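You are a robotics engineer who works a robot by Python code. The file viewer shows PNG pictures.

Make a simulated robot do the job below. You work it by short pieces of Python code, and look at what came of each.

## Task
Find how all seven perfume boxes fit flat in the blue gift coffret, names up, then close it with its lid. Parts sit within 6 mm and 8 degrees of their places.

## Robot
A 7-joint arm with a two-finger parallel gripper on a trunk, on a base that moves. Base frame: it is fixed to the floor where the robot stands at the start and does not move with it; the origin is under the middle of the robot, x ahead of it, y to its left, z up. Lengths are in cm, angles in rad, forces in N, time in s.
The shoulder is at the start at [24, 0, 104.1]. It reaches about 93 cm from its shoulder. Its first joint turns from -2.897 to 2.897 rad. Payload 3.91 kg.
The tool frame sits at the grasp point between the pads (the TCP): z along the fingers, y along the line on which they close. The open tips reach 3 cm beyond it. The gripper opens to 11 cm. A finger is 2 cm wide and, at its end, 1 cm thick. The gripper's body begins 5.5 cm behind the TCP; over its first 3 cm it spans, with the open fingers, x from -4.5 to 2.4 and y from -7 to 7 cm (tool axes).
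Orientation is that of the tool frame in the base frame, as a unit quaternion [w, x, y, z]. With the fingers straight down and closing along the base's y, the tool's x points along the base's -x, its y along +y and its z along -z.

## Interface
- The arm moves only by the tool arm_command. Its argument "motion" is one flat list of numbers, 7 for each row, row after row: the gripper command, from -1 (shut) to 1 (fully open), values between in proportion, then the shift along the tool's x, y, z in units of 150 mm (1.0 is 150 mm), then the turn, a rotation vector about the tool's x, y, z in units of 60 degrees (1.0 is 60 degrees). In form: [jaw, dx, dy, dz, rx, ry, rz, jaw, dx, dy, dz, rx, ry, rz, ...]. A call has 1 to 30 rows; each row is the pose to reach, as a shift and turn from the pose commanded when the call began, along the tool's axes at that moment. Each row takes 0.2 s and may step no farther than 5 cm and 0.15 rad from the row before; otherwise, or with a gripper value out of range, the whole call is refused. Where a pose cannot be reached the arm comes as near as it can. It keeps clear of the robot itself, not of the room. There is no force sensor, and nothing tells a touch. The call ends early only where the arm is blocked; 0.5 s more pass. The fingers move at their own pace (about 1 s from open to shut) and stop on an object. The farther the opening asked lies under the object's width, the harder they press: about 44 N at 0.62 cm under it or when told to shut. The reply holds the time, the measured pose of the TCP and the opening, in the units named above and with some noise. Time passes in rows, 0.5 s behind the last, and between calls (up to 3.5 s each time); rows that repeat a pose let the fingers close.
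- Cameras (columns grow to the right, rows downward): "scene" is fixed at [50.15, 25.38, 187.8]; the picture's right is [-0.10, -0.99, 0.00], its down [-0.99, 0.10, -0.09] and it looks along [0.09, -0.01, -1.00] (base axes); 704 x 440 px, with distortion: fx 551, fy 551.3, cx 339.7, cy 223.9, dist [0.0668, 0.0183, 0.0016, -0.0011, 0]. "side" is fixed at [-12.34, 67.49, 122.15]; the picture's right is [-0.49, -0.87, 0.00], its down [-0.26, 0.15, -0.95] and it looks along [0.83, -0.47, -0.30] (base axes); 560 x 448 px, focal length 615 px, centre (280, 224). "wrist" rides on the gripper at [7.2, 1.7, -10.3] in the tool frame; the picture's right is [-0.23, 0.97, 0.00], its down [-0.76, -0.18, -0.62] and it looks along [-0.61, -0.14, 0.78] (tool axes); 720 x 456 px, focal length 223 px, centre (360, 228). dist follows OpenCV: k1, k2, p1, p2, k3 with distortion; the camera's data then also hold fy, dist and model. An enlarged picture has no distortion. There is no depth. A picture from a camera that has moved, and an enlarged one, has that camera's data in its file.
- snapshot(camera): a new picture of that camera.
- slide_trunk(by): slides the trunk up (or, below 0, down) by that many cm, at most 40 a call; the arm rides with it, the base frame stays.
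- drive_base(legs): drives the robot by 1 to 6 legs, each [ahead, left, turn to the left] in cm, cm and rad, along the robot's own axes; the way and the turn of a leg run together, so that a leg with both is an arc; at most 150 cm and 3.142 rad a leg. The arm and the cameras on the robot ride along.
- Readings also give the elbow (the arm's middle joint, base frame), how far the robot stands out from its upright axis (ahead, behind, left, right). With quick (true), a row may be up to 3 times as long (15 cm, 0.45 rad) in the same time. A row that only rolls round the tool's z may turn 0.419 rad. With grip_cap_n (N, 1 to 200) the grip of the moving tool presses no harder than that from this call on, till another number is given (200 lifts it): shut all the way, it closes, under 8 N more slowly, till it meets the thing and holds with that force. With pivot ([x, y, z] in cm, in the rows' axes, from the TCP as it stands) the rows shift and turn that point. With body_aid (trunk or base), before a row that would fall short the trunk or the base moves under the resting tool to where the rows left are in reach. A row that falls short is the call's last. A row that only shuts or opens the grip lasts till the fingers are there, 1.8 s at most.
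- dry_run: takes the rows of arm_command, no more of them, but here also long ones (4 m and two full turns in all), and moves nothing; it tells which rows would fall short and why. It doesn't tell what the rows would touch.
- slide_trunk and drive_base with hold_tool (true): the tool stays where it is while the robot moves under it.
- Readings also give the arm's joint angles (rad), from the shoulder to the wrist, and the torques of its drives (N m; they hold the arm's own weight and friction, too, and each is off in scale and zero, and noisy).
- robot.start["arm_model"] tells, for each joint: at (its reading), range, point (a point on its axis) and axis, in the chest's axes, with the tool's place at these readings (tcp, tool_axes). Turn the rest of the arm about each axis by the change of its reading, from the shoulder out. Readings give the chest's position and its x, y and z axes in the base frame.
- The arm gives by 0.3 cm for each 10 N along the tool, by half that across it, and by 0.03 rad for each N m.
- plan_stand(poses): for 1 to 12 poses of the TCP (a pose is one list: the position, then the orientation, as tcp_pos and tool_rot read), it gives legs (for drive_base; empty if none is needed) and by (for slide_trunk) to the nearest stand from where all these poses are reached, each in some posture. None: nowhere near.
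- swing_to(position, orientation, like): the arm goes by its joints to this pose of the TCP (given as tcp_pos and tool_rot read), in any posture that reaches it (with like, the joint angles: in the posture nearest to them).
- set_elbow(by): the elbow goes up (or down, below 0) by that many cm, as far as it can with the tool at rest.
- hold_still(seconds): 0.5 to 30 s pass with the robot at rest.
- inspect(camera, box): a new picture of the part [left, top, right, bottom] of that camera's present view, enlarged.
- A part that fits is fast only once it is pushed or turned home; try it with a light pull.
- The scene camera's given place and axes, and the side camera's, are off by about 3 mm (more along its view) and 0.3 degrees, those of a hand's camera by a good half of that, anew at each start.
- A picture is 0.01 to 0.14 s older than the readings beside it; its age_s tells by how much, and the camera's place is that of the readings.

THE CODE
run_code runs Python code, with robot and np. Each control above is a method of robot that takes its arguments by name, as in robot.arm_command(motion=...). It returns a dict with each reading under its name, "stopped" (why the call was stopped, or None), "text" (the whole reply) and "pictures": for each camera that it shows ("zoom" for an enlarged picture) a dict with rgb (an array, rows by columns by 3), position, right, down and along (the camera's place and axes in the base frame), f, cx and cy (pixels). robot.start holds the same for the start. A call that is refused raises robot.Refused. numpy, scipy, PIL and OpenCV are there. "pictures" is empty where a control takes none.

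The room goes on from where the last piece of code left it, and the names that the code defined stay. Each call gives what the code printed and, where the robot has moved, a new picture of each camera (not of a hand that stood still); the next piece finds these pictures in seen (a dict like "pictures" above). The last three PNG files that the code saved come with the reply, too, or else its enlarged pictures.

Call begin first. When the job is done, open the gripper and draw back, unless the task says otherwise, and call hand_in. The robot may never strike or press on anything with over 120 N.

Request:
begin()

```text
The code runs in /workdir/runs/start0.
time_s: 0.0
tcp_pos: [61.33, -18.45, 104.33]
tool_rot: [0.0, -0.001, 1.0, 0.0]
width: 11.01
joint angles: [1.445, 1.754, -1.134, 1.939, -1.225, 1.899, -2.548]
joint torques: [0.55, 15.93, 5.22, -0.54, 0.2, 0.01, 0.1]
elbow: [31.51, -34.48, 112.01]
trunk travel left (down, up): [-55.6, 12.7]
robot x, y, heading: [-0.02, -0.16, 0.004]
stands out: [66.4, 34.0, 34.0, 41.4]
chest position: [14.03, 0.06, 104.05]
chest axes: [[1.0, 0.0, 0.0], [0.0, 1.0, 0.0], [0.0, 0.0, 1.0]]
at 0 s; pictures: scene, wrist, side
```

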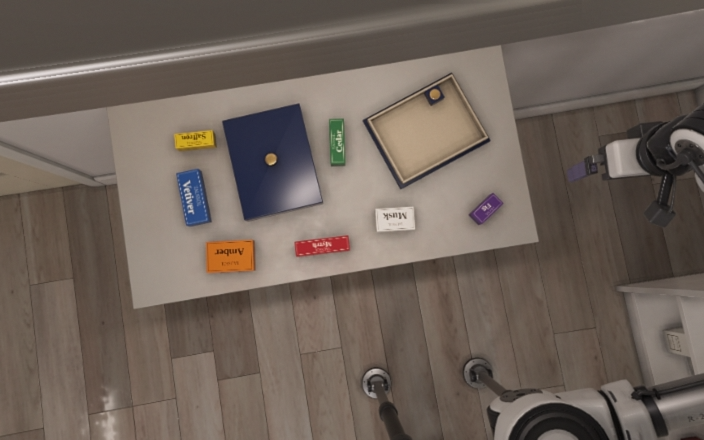

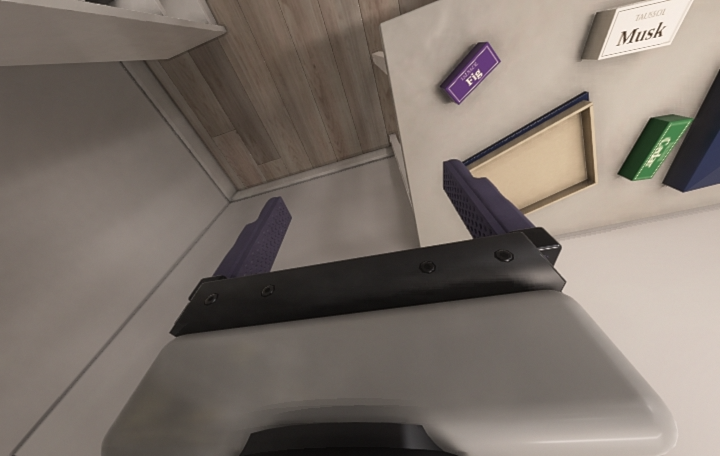

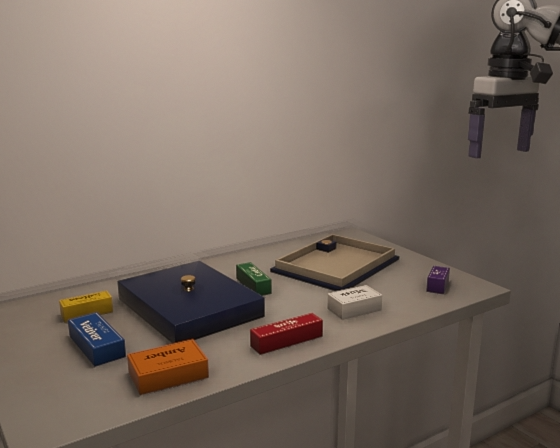

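```python
print(robot.start.keys())
print(robot.start['arm_model'])
for k,v in robot.start['pictures'].items():
    print(k,{a:(b if a!='rgb' else b.shape) for a,b in v.items()})
r=robot.inspect(camera='scene',box=[350,60,510,200]); z1=r['pictures']['zoom']
print(r['text'])
print({a:(b if a!='rgb' else b.shape) for a,b in z1.items()})
r=robot.inspect(camera='scene',box=[160,90,360,290]); z2=r['pictures']['zoom']
r=robot.inspect(camera='side',box=[260,220,460,330]); z3=r['pictures']['zoom']
```

```text
dict_keys(['stopped', 'text', 'time_s', 'tcp_pos', 'tool_rot', 'width', 'joint angles', 'joint torques', 'elbow', 'trunk travel left (down, up)', 'robot x, y, heading', 'stands out', 'chest position', 'chest axes', 'pictures', 'arm_model'])
{'at': [1.44513, 1.75423, -1.13359, 1.93906, -1.22609, 1.89909, -2.54905], 'range': [[-2.86234, 2.86234], [-1.15192, 2.16421], [-2.56563, 2.56563], [0.03491, 2.56563], [-2.86234, 2.86234], [-2.00713, 2.00713], [-3.00197, 3.00197]], 'point': [[10.0, 0.0, 10.0], [10.0, 0.0, 0.0], [11.33, -10.54, 1.97], [17.57, -34.45, 8.03], [28.15, -31.33, 12.88], [47.38, -18.39, 20.78], [47.38, -18.39, 13.78]], 'axis': [[0.0, 0.0, -1.0], [-0.9921, -0.1254, 0.0], [0.1233, -0.9755, 0.1824], [-0.4407, 0.1108, 0.8908], [0.7852, 0.5286, 0.3227], [-0.5584, 0.8296, -0.0001], [0.0003, 0.0001, -1.0]], 'slides': [False, False, False, False, False, False, False], 'tcp': [47.38, -18.39, 0.28], 'tool_axes': [[-1.0, 0.0001, -0.0003], [0.0001, 1.0, 0.0001], [0.0003, 0.0001, -1.0]]}
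scene {'position': array([ 50.15,  25.38, 187.8 ]), 'right': array([-0.1034, -0.9946,  0.    ]), 'down': array([-0.9902,  0.103 , -0.0941]), 'along': array([ 0.0936, -0.0097, -0.9956]), 'f': 551.0, 'cx': 339.7, 'cy': 223.9, 'fy': 551.3, 'dist': array([ 0.0668,  0.0183,  0.0016, -0.0011,  0.    ]), 'model': 'radial', 'age_s': 0.039, 'rgb': (440, 704, 3)}
wrist {'position': array([ 54.17, -16.64, 114.67]), 'right': array([2.265e-01, 9.740e-01, 6.000e-04]), 'down': array([ 0.7612, -0.1774,  0.6238]), 'along': array([ 0.6077, -0.1408, -0.7816]), 'f': 223.0, 'cx': 360.0, 'cy': 228.0, 'age_s': 0.054, 'rgb': (456, 720, 3)}
side {'position': array([-12.34,  67.49, 122.15]), 'right': array([-0.4909, -0.8712,  0.    ]), 'down': array([-0.2637,  0.1486, -0.9531]), 'along': array([ 0.8304, -0.4678, -0.3026]), 'f': 615.4, 'cx': 280.0, 'cy': 224.0, 'age_s': 0.03, 'rgb': (448, 560, 3)}
3.17 times; it has an f, cx and cy of its own
{'position': array([ 50.15,  25.38, 187.8 ]), 'right': array([-0.1034, -0.9946,  0.    ]), 'down': array([-0.9902,  0.103 , -0.0941]), 'along': array([ 0.0936, -0.0097, -0.9956]), 'f': 1748.1, 'cx': 66.9, 'cy': 517.3, 'age_s': 0.039, 'rgb': (442, 704, 3)}
at 0 s; pictures: 002_zoom.png, 003_zoom.png, 004_zoom.png
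```

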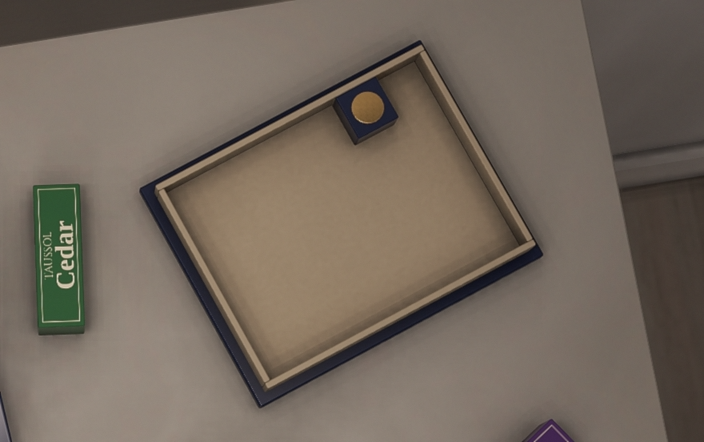

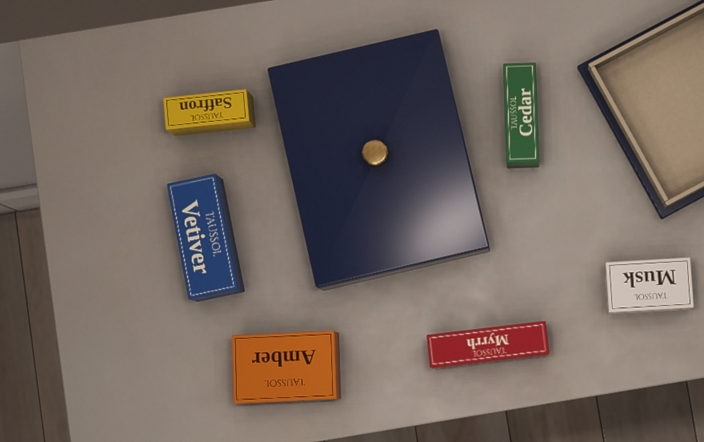

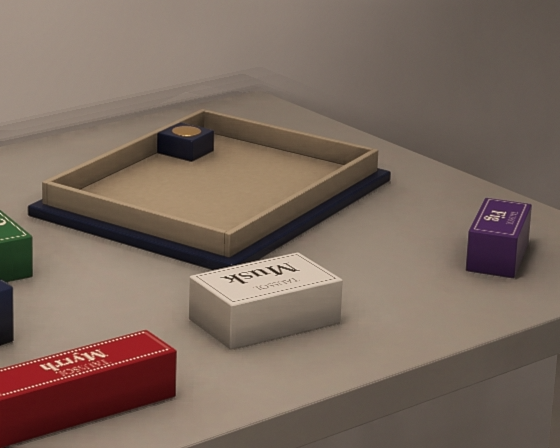

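```python
from PIL import Image, ImageDraw
import cv2, pickle
def ray(p,u,v):
    if 'dist' in p:
        K=np.array([[p['f'],0,p['cx']],[0,p.get('fy',p['f']),p['cy']],[0,0,1]])
        x,y=cv2.undistortPoints(np.array([[[u,v]]],float),K,np.array(p['dist']))[0,0]
    else:
        x,y=(u-p['cx'])/p['f'],(v-p['cy'])/p['f']
    d=np.array(p['right'])*x+np.array(p['down'])*y+np.array(p['along'])
    return np.array(p['position'],float),d/np.linalg.norm(d)
def onz(p,u,v,z):
    o,d=ray(p,u,v); return o+d*(z-o[2])/d[2]
def proj(p,P):
    P=np.atleast_2d(P)-np.array(p['position'])
    x=P@p['right'];y=P@p['down'];z=P@p['along']
    x=x/z;y=y/z
    if 'dist' in p:
        k1,k2,p1,p2,k3=p['dist'];r2=x*x+y*y;c=1+k1*r2+k2*r2**2+k3*r2**3
        x,y=x*c+2*p1*x*y+p2*(r2+2*x*x),y*c+p1*(r2+2*y*y)+2*p2*x*y
    return np.c_[p['f']*x+p['cx'],p.get('fy',p['f'])*y+p['cy']]
def tri(*obs):
    A=np.zeros((3,3));b=np.zeros(3);rs=[]
    for p,u,v in obs:
        o,d=ray(p,u,v);M=np.eye(3)-np.outer(d,d);A+=M;b+=M@o;rs.append((M,o))
    P=np.linalg.solve(A,b)
    return P,[round(float(np.linalg.norm(M@(P-o))),2) for M,o in rs]
np.set_printoptions(precision=2,suppress=True,linewidth=150)
def zoom(cam,box): return robot.inspect(camera=cam,box=box)['pictures']['zoom']
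def save(p,name,scale=1):
    im=Image.fromarray(p['rgb'] if isinstance(p,dict) else p)
    if scale!=1: im=im.resize((int(im.width*scale),int(im.height*scale)),Image.BICUBIC)
    im.save(name)
print('tray rim',tri((z1,156,186),(z3,42,184)))
print(tri((z1,267,388),(z3,227,234)))
print(tri((z1,535,244),(z3,378,151)))
print(tri((z1,420,46),(z3,204,111)))
print('base',tri((z1,139,189),(z3,28,206)),tri((z1,543,254),(z3,391,172)))
print('disc',tri((z1,367,107),(z3,186,131)))
z4=zoom('side',[50,250,270,400]); z5=zoom('side',[220,250,400,370]); z6=zoom('scene',[365,170,525,250])
```

```text
tray rim (array([80.07, 16.61, 81.61]), [0.11, 0.11])
(array([66.7 , 11.23, 81.83]), [0.11, 0.11])
(array([73.92, -6.32, 81.75]), [0.15, 0.15])
(array([87.19, -0.86, 81.67]), [0.2, 0.2])
base (array([80.38, 17.54, 80.14]), [0.15, 0.15]) (array([73.57, -7.25, 80.15]), [0.19, 0.19])
disc (array([83.62,  3.01, 81.86]), [0.13, 0.13])
at 0 s; pictures: 005_zoom.png, 006_zoom.png, 007_zoom.png
```

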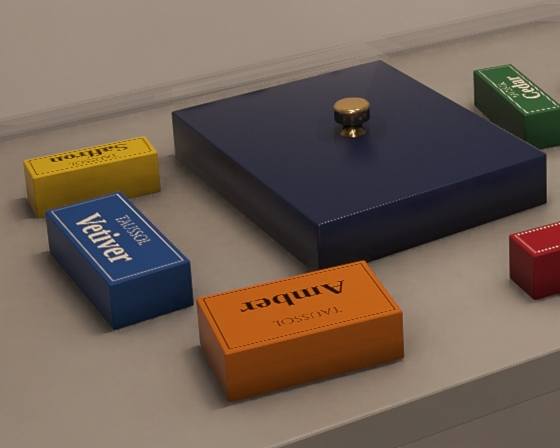

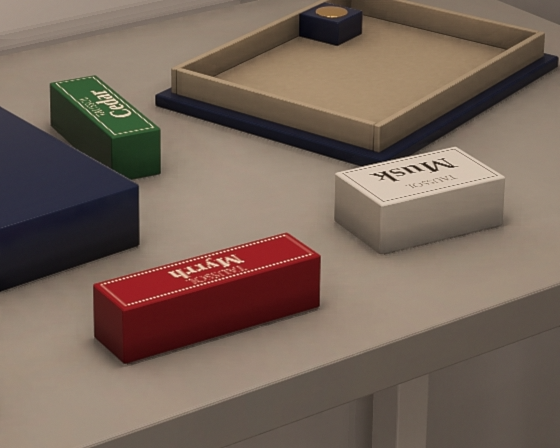

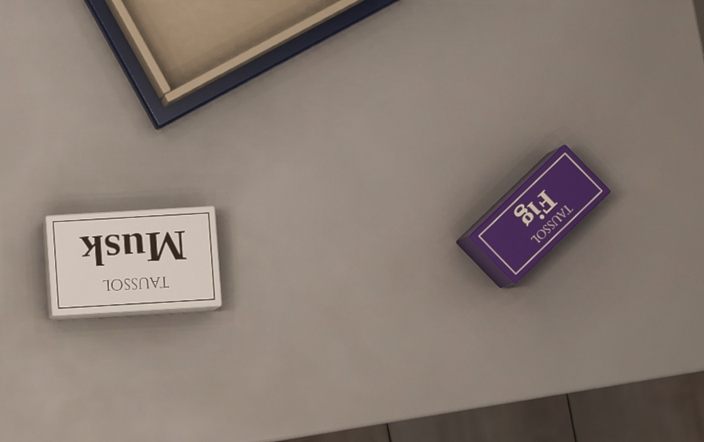

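```python
print('musk',[tri((z6,*a),(z3,*b)) for a,b in [((45,215),(190,269)),((49,315),(232,307)),((222,306),(342,282)),((215,206),(298,253))]])
print('amber',[tri((z2,*a),(z4,*b)) for a,b in [((232,335),(197,297)),((234,404),(224,354)),((335,400),(403,312)),((333,332),(365,261))]])
print('lid',[tri((z2,*a),(z4,*b)) for a,b in [((268,68),(172,112)),((316,287),(318,225)),((489,247),(546,153)),((438,29),(379,61)),((374,152),(352,104))]])
def vert_z(p,top,u,v):
    o,d=ray(p,u,v); t=((top[:2]-o[:2])@d[:2])/(d[:2]@d[:2]); return (o+d*t)[2]
P,_=tri((z2,234,404),(z4,224,354)); print(vert_z(z4,P,229,402))
P,_=tri((z6,49,315),(z3,232,307)); print(vert_z(z3,P,233,347))
P,_=tri((z2,316,287),(z4,318,225)); print(vert_z(z4,P,319,268))
Z={}
for n,c in dict(amber=(231,256),vetiver=(194,197),saffron=(195,140),myrrh=(322,245),cedar=(337,142),musk=(395,219),fig=(486,208)).items():
    Z[n]=zoom('scene',[c[0]-58,c[1]-36,c[0]+58,c[1]+36])
im=np.vstack([np.hstack([Z[a]['rgb'][:436],Z[b]['rgb'][:436]]) for a,b in [('amber','vetiver'),('saffron','myrrh')]])
save(im,'a.png')
im=np.vstack([np.hstack([Z[a]['rgb'][:436],Z[b]['rgb'][:436]]) for a,b in [('cedar','musk'),('fig','fig')]])
save(im,'b.png'); print(Z['fig']['rgb'].shape)
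```

```text
musk [(array([62.14, 17.08, 82.56]), [0.21, 0.21]), (array([57.79, 17.3 , 82.03]), [0.28, 0.28]), (array([57.47,  9.87, 81.99]), [0.17, 0.17]), (array([61.84,  9.67, 82.08]), [0.18, 0.18])]
amber [(array([59.25, 50.02, 82.01]), [0.14, 0.14]), (array([53.31, 50.39, 81.98]), [0.09, 0.09]), (array([52.69, 41.56, 82.06]), [0.21, 0.21]), (array([58.57, 41.22, 82.06]), [0.19, 0.19])]
lid [(array([82.39, 44.88, 82.6 ]), [0.08, 0.08]), (array([62.59, 42.29, 82.66]), [0.15, 0.15]), (array([64.49, 27.07, 82.82]), [0.11, 0.11]), (array([84.38, 29.68, 82.58]), [0.03, 0.03]), (array([73.44, 36.  , 84.6 ]), [0.16, 0.16])]
79.31017263312222
79.64163446947371
79.9961053855114
(442, 704, 3)
at 0 s; pictures: a.png, b.png
```

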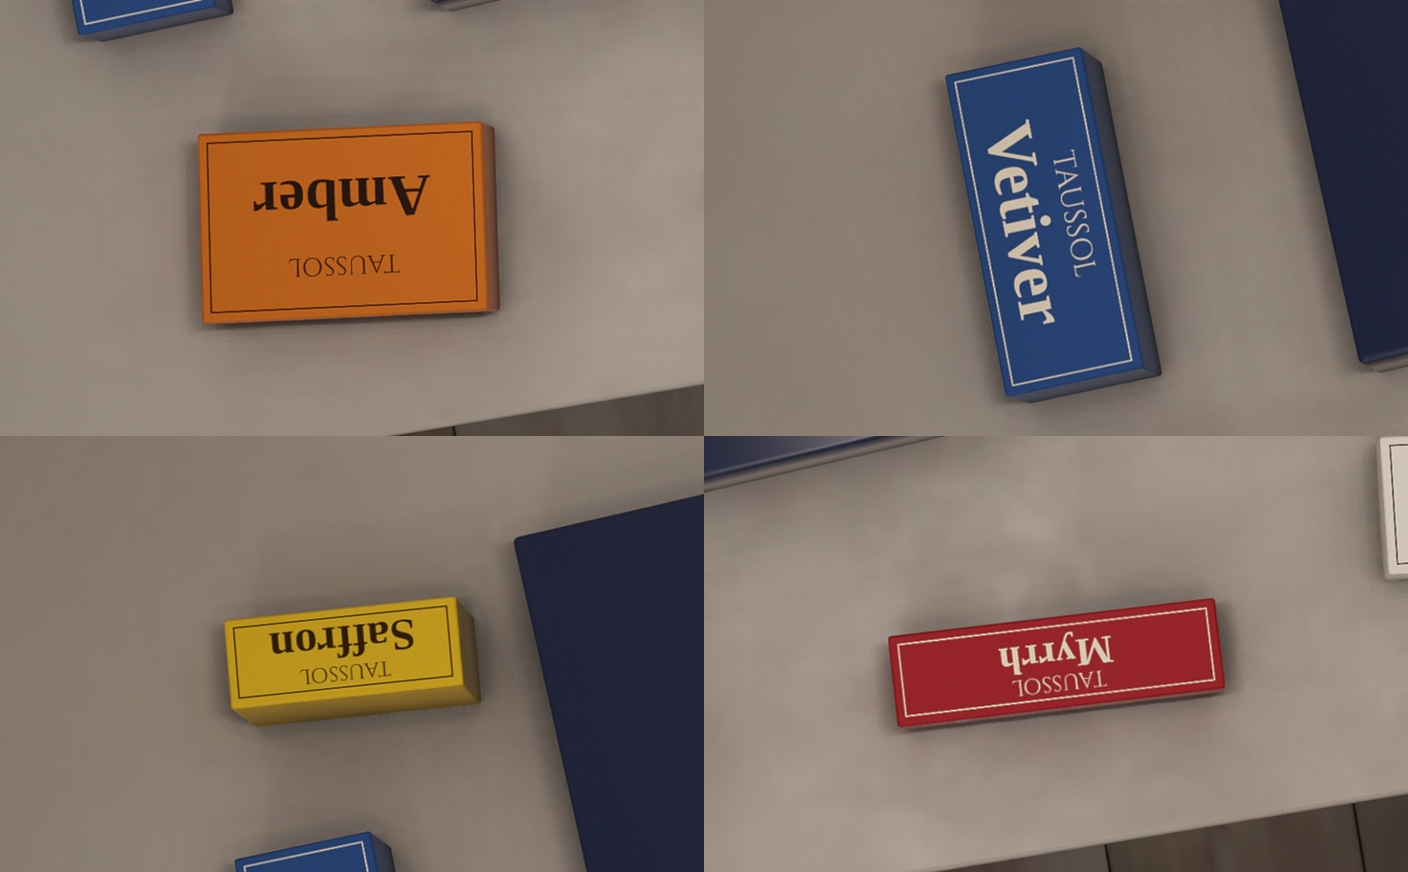

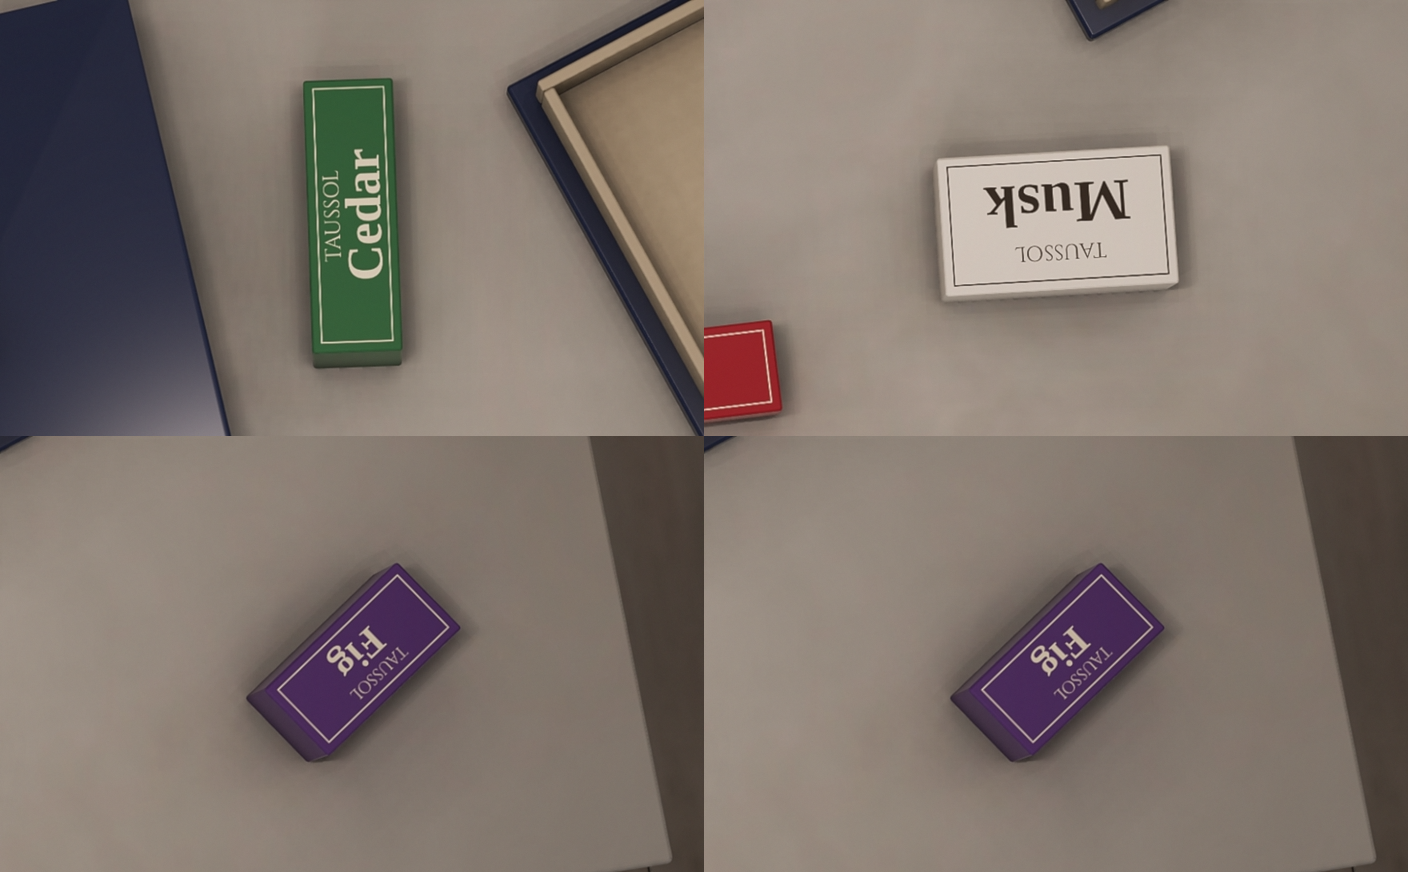

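```python
C=dict(amber=[(198,134),(481,122),(488,310),(203,324)],
 vetiver=[(945-704,75),(1082-704,47),(1141-704,366),(1005-704,397)],
 saffron=[(224,621-436),(457,597-436),(464,684-436),(232,710-436)],
 myrrh=[(888-704,636-436),(1215-704,598-436),(1225-704,688-436),(898-704,726-436)],
 cedar=[(303,81),(392,78),(402,349),(312,353)],
 musk=[(936-704,158),(1170-704,145),(1179-704,283),(944-704,296)],
 fig=[(398,563-436),(461,628-436),(329,754-436),(266,689-436)])
def rect(P):
    P=np.array(P)[:,:2]; c=P.mean(0)
    a=(P[1]-P[0]+P[2]-P[3])/2; b=(P[3]-P[0]+P[2]-P[1])/2
    la,lb=np.linalg.norm(a),np.linalg.norm(b)
    if la<lb: a,b,la,lb=b,a,lb,la
    a1=np.arctan2(a[1],a[0]); a2=np.arctan2(b[1],b[0])+np.pi/2
    a2=a1+(a2-a1+np.pi/2)%np.pi-np.pi/2
    ang=(la*a1+lb*a2)/(la+lb)
    return c,la,lb,(np.degrees(ang)+90)%180-90
B={}
for n in C:
    B[n]=rect([onz(Z[n],u,v,82.05) for u,v in C[n]]); print(n,B[n][0],np.array(B[n][1:]))
zt=zoom('scene',[360,68,495,192]); save(zt,'t.png',2)
zl=zoom('scene',[215,100,335,225]); save(zl,'l.png',2)
```

```text
amber [56.09 45.88] [ 8.89  5.92 86.79]
vetiver [68.22 52.05] [10.4   4.38  6.03]
saffron [79.44 50.78] [  7.42   2.87 -89.69]
myrrh [56.24 28.14] [ 10.4    2.87 -89.33]
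cedar [76.3  23.18] [ 8.91  2.88 -3.87]
musk [59.94 13.61] [ 7.45  4.41 87.17]
fig [60.16 -4.29] [  5.83   2.82 -52.76]
at 0 s; pictures: t.png, l.png
```

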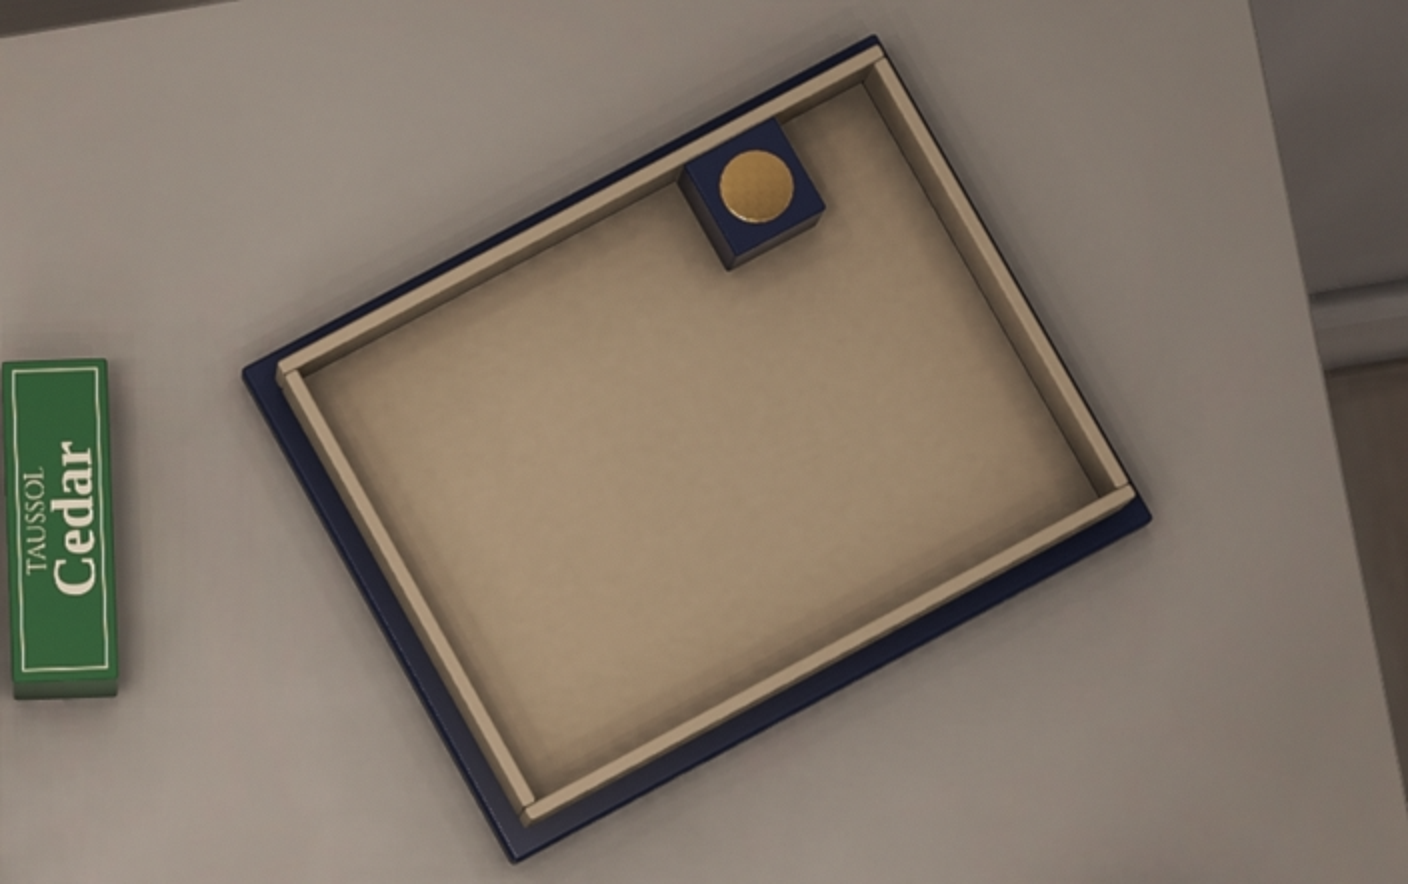

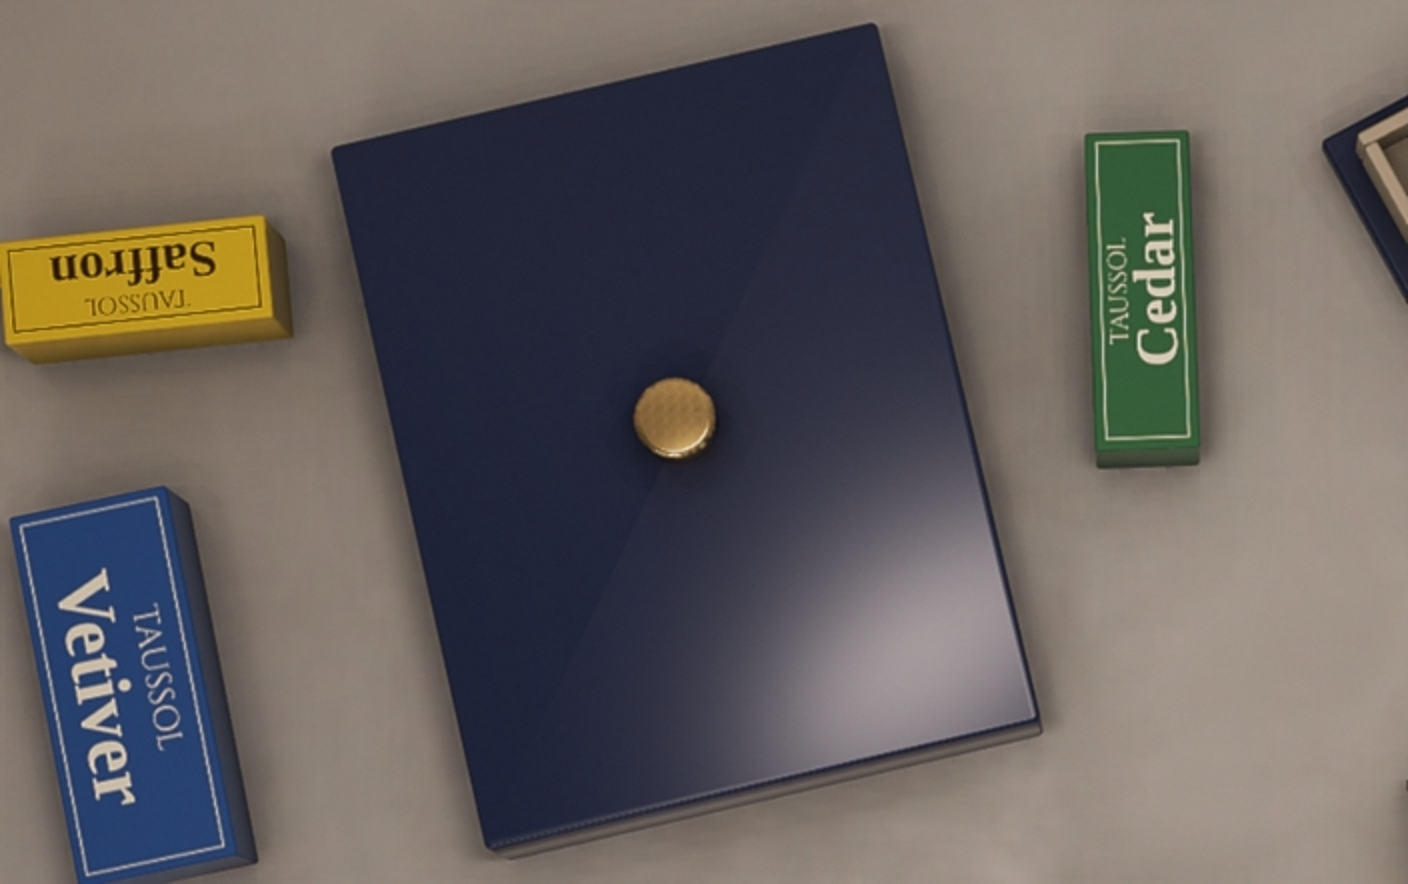

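```python
h=lambda u,v:((u+.5)/2-.5,(v+.5)/2-.5)
inner=[onz(zt,*h(u,v),81.7) for u,v in [(298,371),(876,61),(1116,488),(535,803)]]
outer=[onz(zt,*h(u,v),81.7) for u,v in [(278,364),(880,43),(1136,495),(529,822)]]
blk=[onz(zt,*h(u,v),81.7) for u,v in [(685,167),(776,118),(826,207),(735,256)]]
base=[onz(zt,*h(u,v),80.1) for u,v in [(242,372),(877,33),(1153,517),(514,862)]]
lid=[onz(zl,*h(u,v),82.65) for u,v in [(331,149),(877,22),(1038,718),(486,849)]]
for n,P in dict(inner=inner,outer=outer,blk=blk,base=base,lid=lid).items(): r=rect(P);print(n,r[0],np.array(r[1:]))
c,L,W,a=rect(inner); a=np.radians(a)
eu=np.array([np.cos(a),np.sin(a)]); ev=np.array([-eu[1],eu[0]])
print(eu,ev,[np.array([(p[:2]-c)@eu,(p[:2]-c)@ev]) for p in blk])
```

```text
inner [77.06  5.23] [ 18.29  13.63 -67.62]
outer [77.06  5.24] [ 19.05  14.45 -67.68]
blk [83.71  3.08] [  2.89   2.86 -67.59]
base [77.08  5.25] [ 20.38  15.73 -67.55]
lid [73.53 36.1 ] [19.91 15.4   7.37]
[ 0.38 -0.92] [0.92 0.38] [array([3.08, 6.75]), array([5.97, 6.77]), array([5.95, 3.91]), array([3.06, 3.89])]
at 0 s; pictures: none, as the robot has not moved
```

```python
S=dict(amber=(6,4),vetiver=(7,3),saffron=(5,2),myrrh=(7,2),cedar=(6,2),musk=(5,3),fig=(4,2))
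G=np.full((12,9),'.');G[8:10,7:9]='#'
sols=[]
def go(G,left,pl):
    e=np.argwhere(G=='.')
    if not len(e): sols.append((G.copy(),dict(pl)));return
    i,j=e[0]
    for n in left:
        for a,b in (S[n],S[n][::-1]):
            if i+a<=12 and j+b<=9 and (G[i:i+a,j:j+b]=='.').all():
                H=G.copy();H[i:i+a,j:j+b]='K' if n=='musk' else n[0].upper()
                go(H,[m for m in left if m!=n],pl+[(n,(int(i),int(j),a,b))])
go(G,list(S),[])
for g,p in sols:
    print('\n'.join(''.join(g[:,j]) for j in range(8,-1,-1)));print(p)
```

```text
KKKSSSSS##MM
KKKSSSSS##MM
KKKVVVVVVVMM
KKKVVVVVVVMM
KKKVVVVVVVMM
AAAAAAFFFFMM
AAAAAAFFFFMM
AAAAAACCCCCC
AAAAAACCCCCC
{'amber': (0, 0, 6, 4), 'musk': (0, 4, 3, 5), 'vetiver': (3, 4, 7, 3), 'saffron': (3, 7, 5, 2), 'cedar': (6, 0, 6, 2), 'fig': (6, 2, 4, 2), 'myrrh': (10, 2, 2, 7)}
at 0 s; pictures: none, as the robot has not moved
```

```python
sc=robot.start['pictures']['scene']; sd=robot.start['pictures']['side']
for uv in [(135,308),(538,241),(500,46),(108,108)]: print(onz(sc,*uv,79.3))
for uv in [(510,293),(350,226),(0,303),(350,220)]: print('side',onz(sd,*uv,79.3))
print('floor-wall',onz(sc,600,108,0),onz(sc,50,185,0))
from scipy.spatial.transform import Rotation as Ro
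def Rdown(yaw):  # yaw (deg) of the tool's y from base +y ; 0 = start orientation
    return Ro.from_euler('z',yaw,degrees=True).as_matrix()@np.diag([-1.,1,-1])
def quat(R):
    q=Ro.from_matrix(R).as_quat(); return [float(q[3]),*map(float,q[:3])]
def Rq(q): return Ro.from_quat([*q[1:],q[0]]).as_matrix()
poses=[[*B[n][0],84,*quat(Rdown(B[n][3]))] for n in B]+[[82,-1,85,*quat(Rdown(22))],[73.5,36,90,*quat(Rdown(7))]]
r=robot.plan_stand(poses=[[float(x) for x in p] for p in poses]);print(r['text'])
a=zoom('scene',[0,0,352,220]);b=zoom('scene',[352,220,704,440]);c_=zoom('side',[440,60,560,170])
```

```text
[48.28 65.21 79.3 ]
[ 53.02 -13.93  79.3 ]
[ 92.86 -11.58  79.3 ]
[88.14 67.69 79.3 ]
side [ 52.27 -13.8   79.3 ]
side [ 96.11 -11.9   79.3 ]
side [90.5  62.21 79.3 ]
side [ 99.88 -14.6   79.3 ]
floor-wall [ 98.38 -69.55   0.  ] [ 91.12 119.44   0.  ]
legs: [[7.5, 15.0, 0.0]]
by: 0.0
at 0 s; pictures: scene, wrist, side, 018_zoom.png, 019_zoom.png, 020_zoom.png
```

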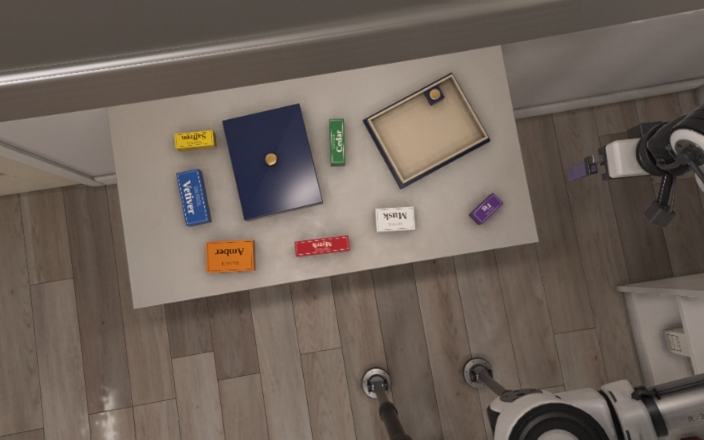

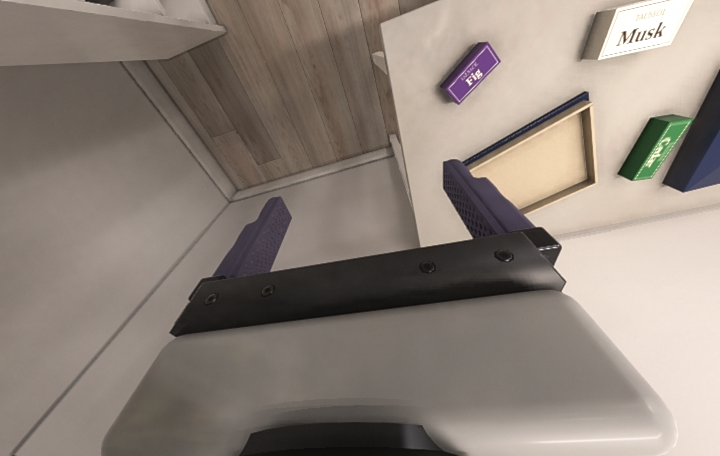

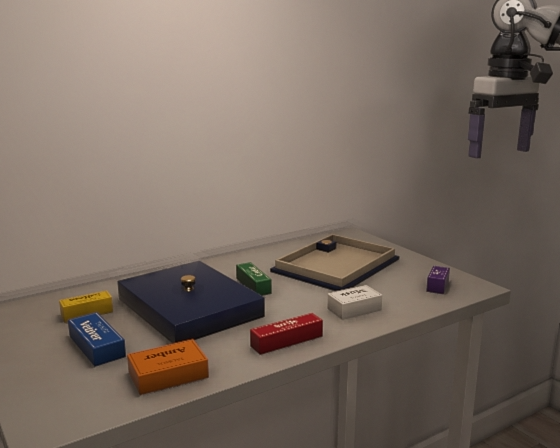

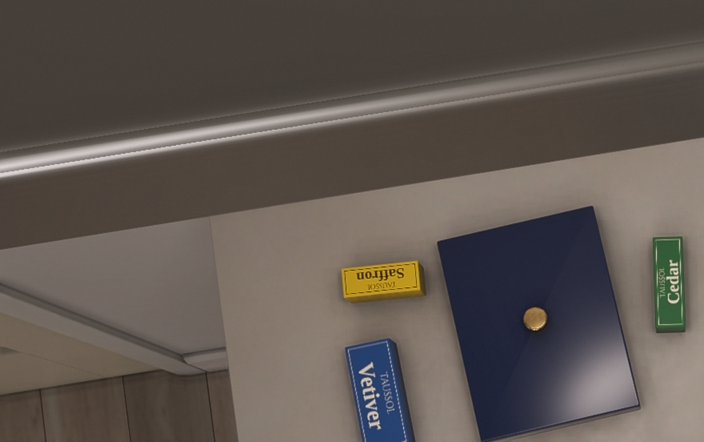

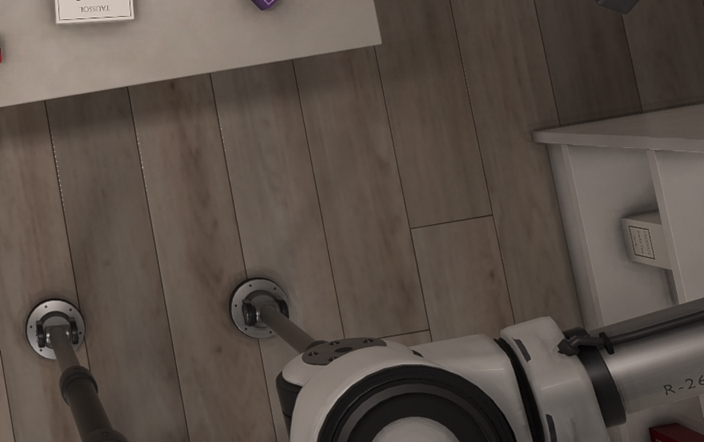

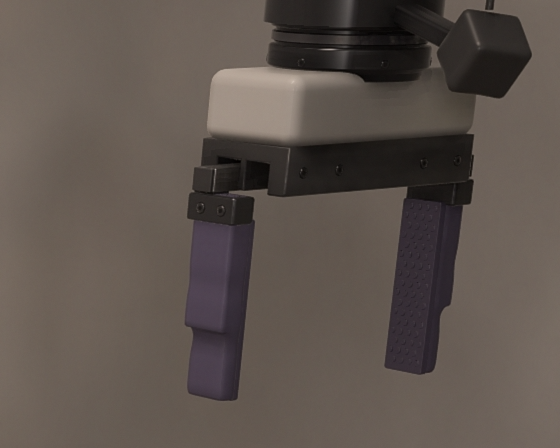

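```python
r=robot.drive_base(legs=[[5,20,0]]);print(r['text'])
CMD={'p':np.array(r['tcp_pos']),'R':Rq(r['tool_rot']),'w':11.0}
def jaw(w): return float(np.clip(w/11*2-1,-1,1))
def rows_for(wps,step=2.5,astep=0.12):
    p0,R0=CMD['p'],CMD['R']; pp,Rp=p0,R0; out=[]
    for p,R,w in wps:
        p=np.array(p,float); rv=Ro.from_matrix(Rp.T@R).as_rotvec()
        n=max(1,int(np.ceil(np.linalg.norm(p-pp)/step)),int(np.ceil(np.linalg.norm(rv)/astep)))
        for k in range(1,n+1):
            out.append((pp+(p-pp)*k/n,Rp@Ro.from_rotvec(rv*k/n).as_matrix(),w))
        pp,Rp=p,R
    return out
def flat(seq):
    m=[]
    for p,R,w in seq:
        m+=[jaw(w),*(CMD['R'].T@(p-CMD['p'])/15),*(Ro.from_matrix(CMD['R'].T@R).as_rotvec()/np.radians(60))]
    return [float(x) for x in m]
def run(wps,step=2.5,astep=0.12,hold=1,verbose=True,**kw):
    seq=rows_for(wps,step,astep); seq+=[seq[-1]]*hold
    for i in range(0,len(seq),24):
        ch=seq[i:i+24]
        r=robot.arm_command(motion=flat(ch),**kw)
        if r['stopped']:
            print('STOPPED',r['text']); CMD.update(p=np.array(r['tcp_pos']),R=Rq(r['tool_rot']),w=ch[-1][2]); raise RuntimeError('stopped')
        CMD.update(p=ch[-1][0],R=ch[-1][1],w=ch[-1][2])
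    e=np.array(r['tcp_pos'])-CMD['p']; er=np.degrees(Ro.from_matrix(Rq(r['tool_rot'])@CMD['R'].T).as_rotvec())
    if verbose: print('tcp',r['tcp_pos'],'err',e,'rot err',er,'w',r['width'],'q',np.array(r['joint angles']),'elb',r['elbow'])
    return r
def mv(p=None,R=None,w=None,**kw):
    return run([(CMD['p'] if p is None else p,CMD['R'] if R is None else R,CMD['w'] if w is None else w)],**kw)
Rt=Ro.from_euler('y',-45,degrees=True).as_matrix()@Rdown(0)
print(robot.dry_run(motion=flat(rows_for([(CMD['p'],Rt,11)])))['text'])
```

```text
time_s: 2.3
tcp_pos: [66.08, 1.61, 104.31]
tool_rot: [0.0, 0.0, 1.0, 0.0]
width: 11.01
joint angles: [1.445, 1.754, -1.134, 1.939, -1.227, 1.899, -2.548]
joint torques: [0.39, 15.55, 5.26, -1.11, 0.28, -0.01, 0.1]
elbow: [36.43, -14.46, 112.16]
trunk travel left (down, up): [-55.6, 12.7]
robot x, y, heading: [4.97, 20.11, -0.002]
stands out: [66.4, 34.0, 34.0, 41.4]
chest position: [18.7, 20.05, 104.09]
chest axes: [[1.0, -0.0017, 0.0], [0.0017, 1.0, 0.0003], [0.0, -0.0003, 1.0]]
every row is in reach
at 2 s; pictures: scene, wrist, side
```

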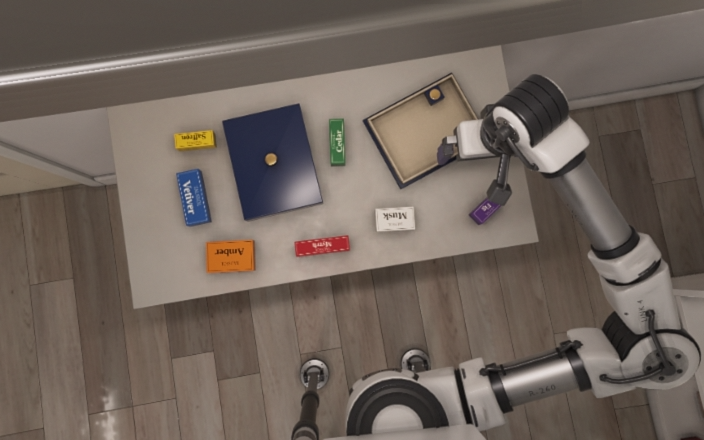

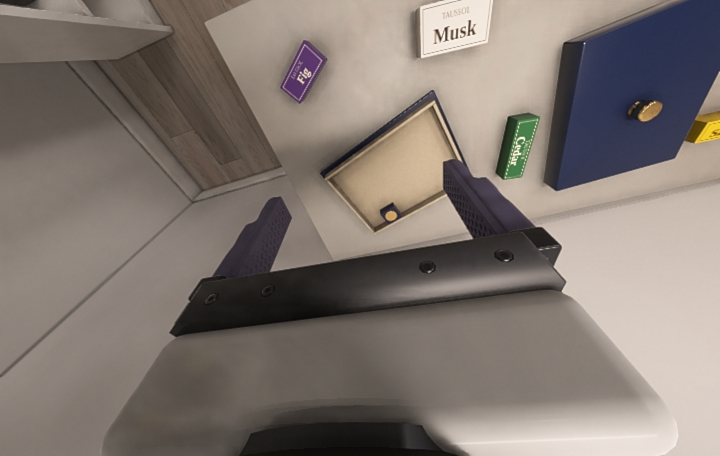

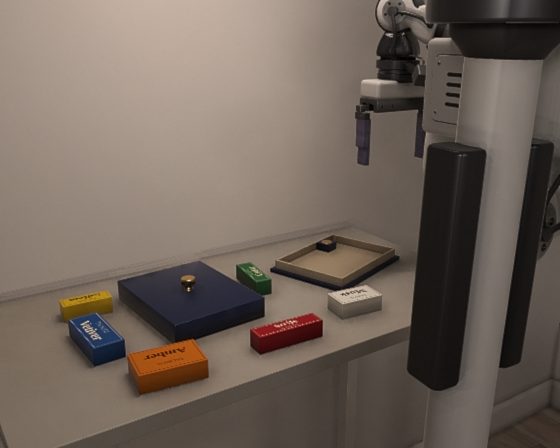

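```python
CMD['R']=Rdown(0)
r=mv(R=Rt)
```

```text
tcp [66.19, 1.67, 104.32] err [0.11 0.06 0.01] rot err [-0.08 -0.03 -0.41] w 11.01 q [ 1.77  1.48 -1.02  2.4  -1.68  1.37 -2.52] elb [24.84, -15.95, 102.23]
at 4 s; pictures: scene, wrist, side
```

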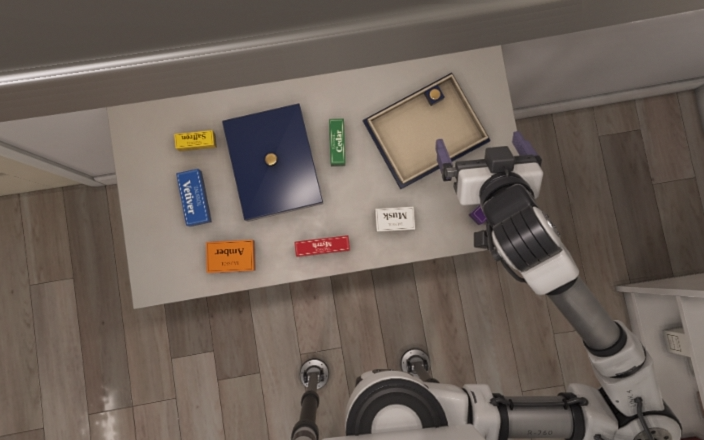

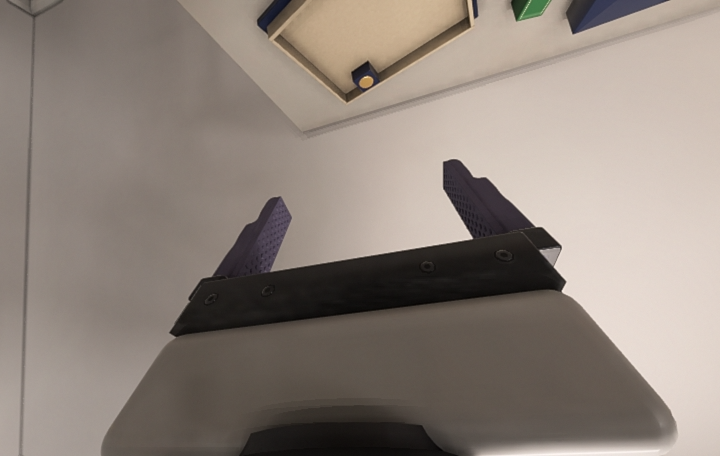

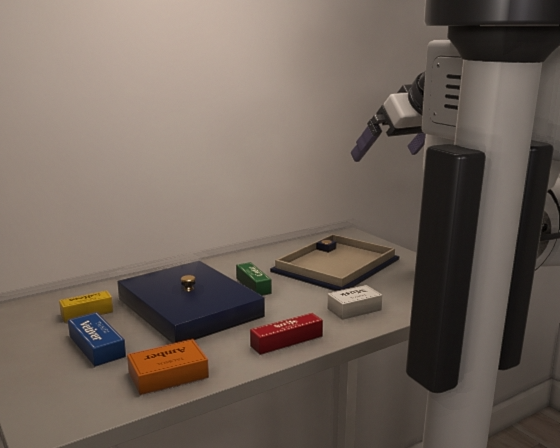

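```python
r=mv(p=[66,3,98],R=Rdown(-20))
rs=[robot.hold_still(seconds=0.5) for i in range(10)]
P=np.array([x['tcp_pos'] for x in rs]);print(P.mean(0),P.std(0))
E=np.array([np.degrees(Ro.from_matrix(Rq(x['tool_rot'])@CMD['R'].T).as_rotvec()) for x in rs]);print(E.mean(0),E.std(0))
print(rs[0]['tool_rot'],rs[0]['tcp_pos'])
for p,y in [([81.3,-1,85],22.4),([81.3,-1,85],-67.6),([81.3,-1,85],-157.6),([70,8,85],-157.6),([70,8,85],22.4),([79.4,50.8,84],0),([79.4,50.8,84],-180),([56,46,84],-3),([56,46,84],-183),([56,28,84],-90)]:
    wps=[(np.array(p),Rdown(-20+(y+20)*k/4),11) for k in range(1,5)]
    print(p,y,robot.dry_run(motion=flat(rows_for(wps,step=10,astep=.3)))['text'])
```

```text
tcp [66.01, 2.87, 97.92] err [ 0.01 -0.13 -0.08] rot err [-0.13 -0.09  0.19] w 11.01 q [ 1.49  1.76 -1.29  2.05 -1.28  1.73 -2.18] elb [35.29, -14.61, 111.94]
[66.01  2.87 97.92] [0. 0. 0.]
[-0.13 -0.09  0.19] [0. 0. 0.]
[0.001, 0.172, 0.985, -0.001] [66.01, 2.87, 97.92]
[81.3, -1, 85] 22.4 would fall short: row 6 (row 6: joint 7 at its end (1 is at the shoulder); short by 0.0 cm and 0.14 rad; another posture of the arm reaches the last pose; with body_aid the robot looks for a place from which the rows are in reach)
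[81.3, -1, 85] -67.6 every row is in reach
[81.3, -1, 85] -157.6 every row is in reach
[70, 8, 85] -157.6 every row is in reach
[70, 8, 85] 22.4 every row is in reach
[79.4, 50.8, 84] 0 every row is in reach
[79.4, 50.8, 84] -180 every row is in reach
[56, 46, 84] -3 every row is in reach
[56, 46, 84] -183 every row is in reach
[56, 28, 84] -90 every row is in reach
at 12 s; pictures: scene, wrist, side
```

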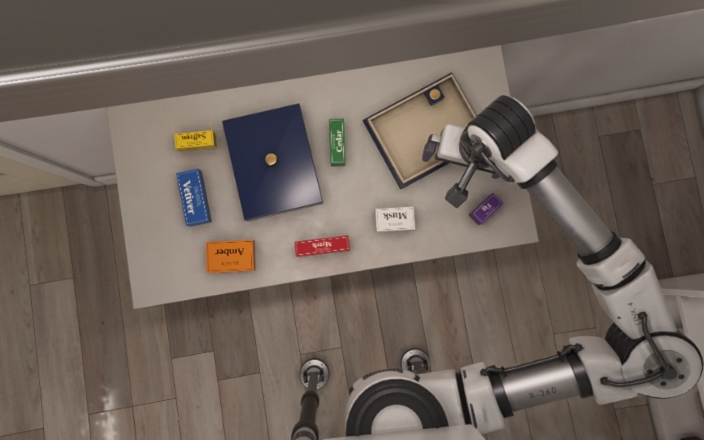

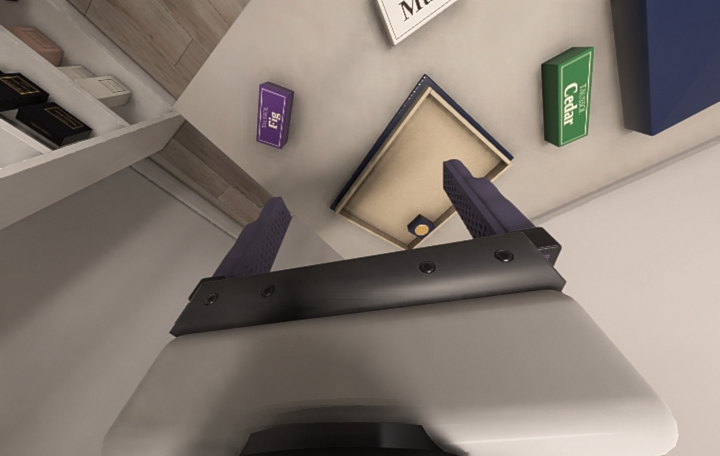

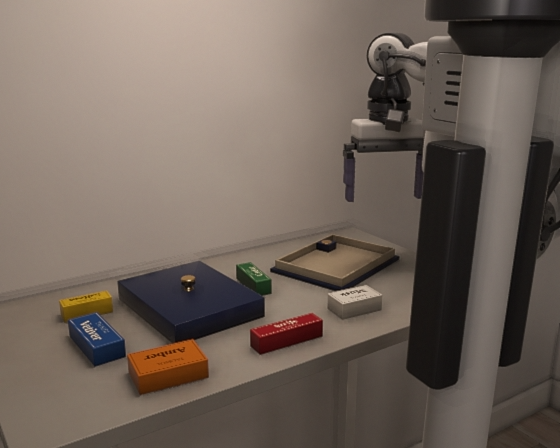

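```python
def wz(P,pad=12,cam='wrist'):
    p=robot.snapshot(camera=cam)['pictures'][cam]
    uv=proj(p,P); H,W=p['rgb'].shape[:2]
    b=[max(0,uv[:,0].min()-pad),max(0,uv[:,1].min()-pad),min(W,uv[:,0].max()+pad),min(H,uv[:,1].max()+pad)]
    return zoom(cam,[int(x) for x in b])
V=[]
trayP=np.array(base+outer)
for p,y in [([75,5,93],0),([77,7,93],-67.6),([77,5,93],-112),([77,5,93],-157.6),([76,4,93],-230)]:
    r=mv(p=np.array(p,float),R=Rdown(y),hold=2,astep=.14)
    z=wz(trayP); z['tcp']=np.array(r['tcp_pos']); z['Rt']=Rq(r['tool_rot']); z['cmd']=(CMD['p'].copy(),CMD['R'].copy()); V.append(z)
    print(z['f'],z['rgb'].shape)
def grid(ps,cols=2):
    ims=[p['rgb'] if isinstance(p,dict) else p for p in ps]
    H=max(i.shape[0] for i in ims);W=max(i.shape[1] for i in ims);n=-(-len(ims)//cols)
    g=np.zeros((H*n,W*cols,3),np.uint8)
    for k,i in enumerate(ims): g[k//cols*H:k//cols*H+i.shape[0],k%cols*W:k%cols*W+i.shape[1]]=i
    return g
save(grid(V),'a.png')
```

```text
tcp [75.07, 4.89, 93.09] err [ 0.07 -0.11  0.09] rot err [0.11 0.11 0.11] w 11.01 q [ 1.24  1.69 -1.42  1.82 -1.42  1.68 -2.54] elb [43.85, -12.67, 108.83]
391.0 (456, 720, 3)
tcp [77.13, 6.94, 92.93] err [ 0.13 -0.06 -0.07] rot err [-0.1   0.06 -0.32] w 11.01 q [ 1.17  1.76 -1.49  1.77 -1.37  1.61 -1.34] elb [45.93, -11.03, 111.29]
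397.1 (456, 720, 3)
tcp [77.14, 4.92, 92.84] err [ 0.14 -0.08 -0.16] rot err [-0.06  0.1  -0.27] w 11.01 q [ 1.2   1.81 -1.53  1.75 -1.33  1.57 -0.62] elb [44.89, -11.29, 112.8]
410.0 (456, 720, 3)
tcp [77.01, 5.03, 92.76] err [ 0.01  0.03 -0.24] rot err [ 0.07  0.25 -0.25] w 11.01 q [ 1.2   1.87 -1.58  1.75 -1.28  1.51  0.15] elb [44.44, -10.83, 114.7]
430.8 (456, 720, 3)
tcp [76.13, 4.03, 92.82] err [ 0.13  0.03 -0.18] rot err [ 0.1  -0.05 -0.16] w 11.01 q [ 1.24  1.89 -1.59  1.78 -1.26  1.48  1.4 ] elb [43.44, -11.23, 115.47]
413.3 (456, 720, 3)
at 22 s; pictures: scene, wrist, side, a.png
```

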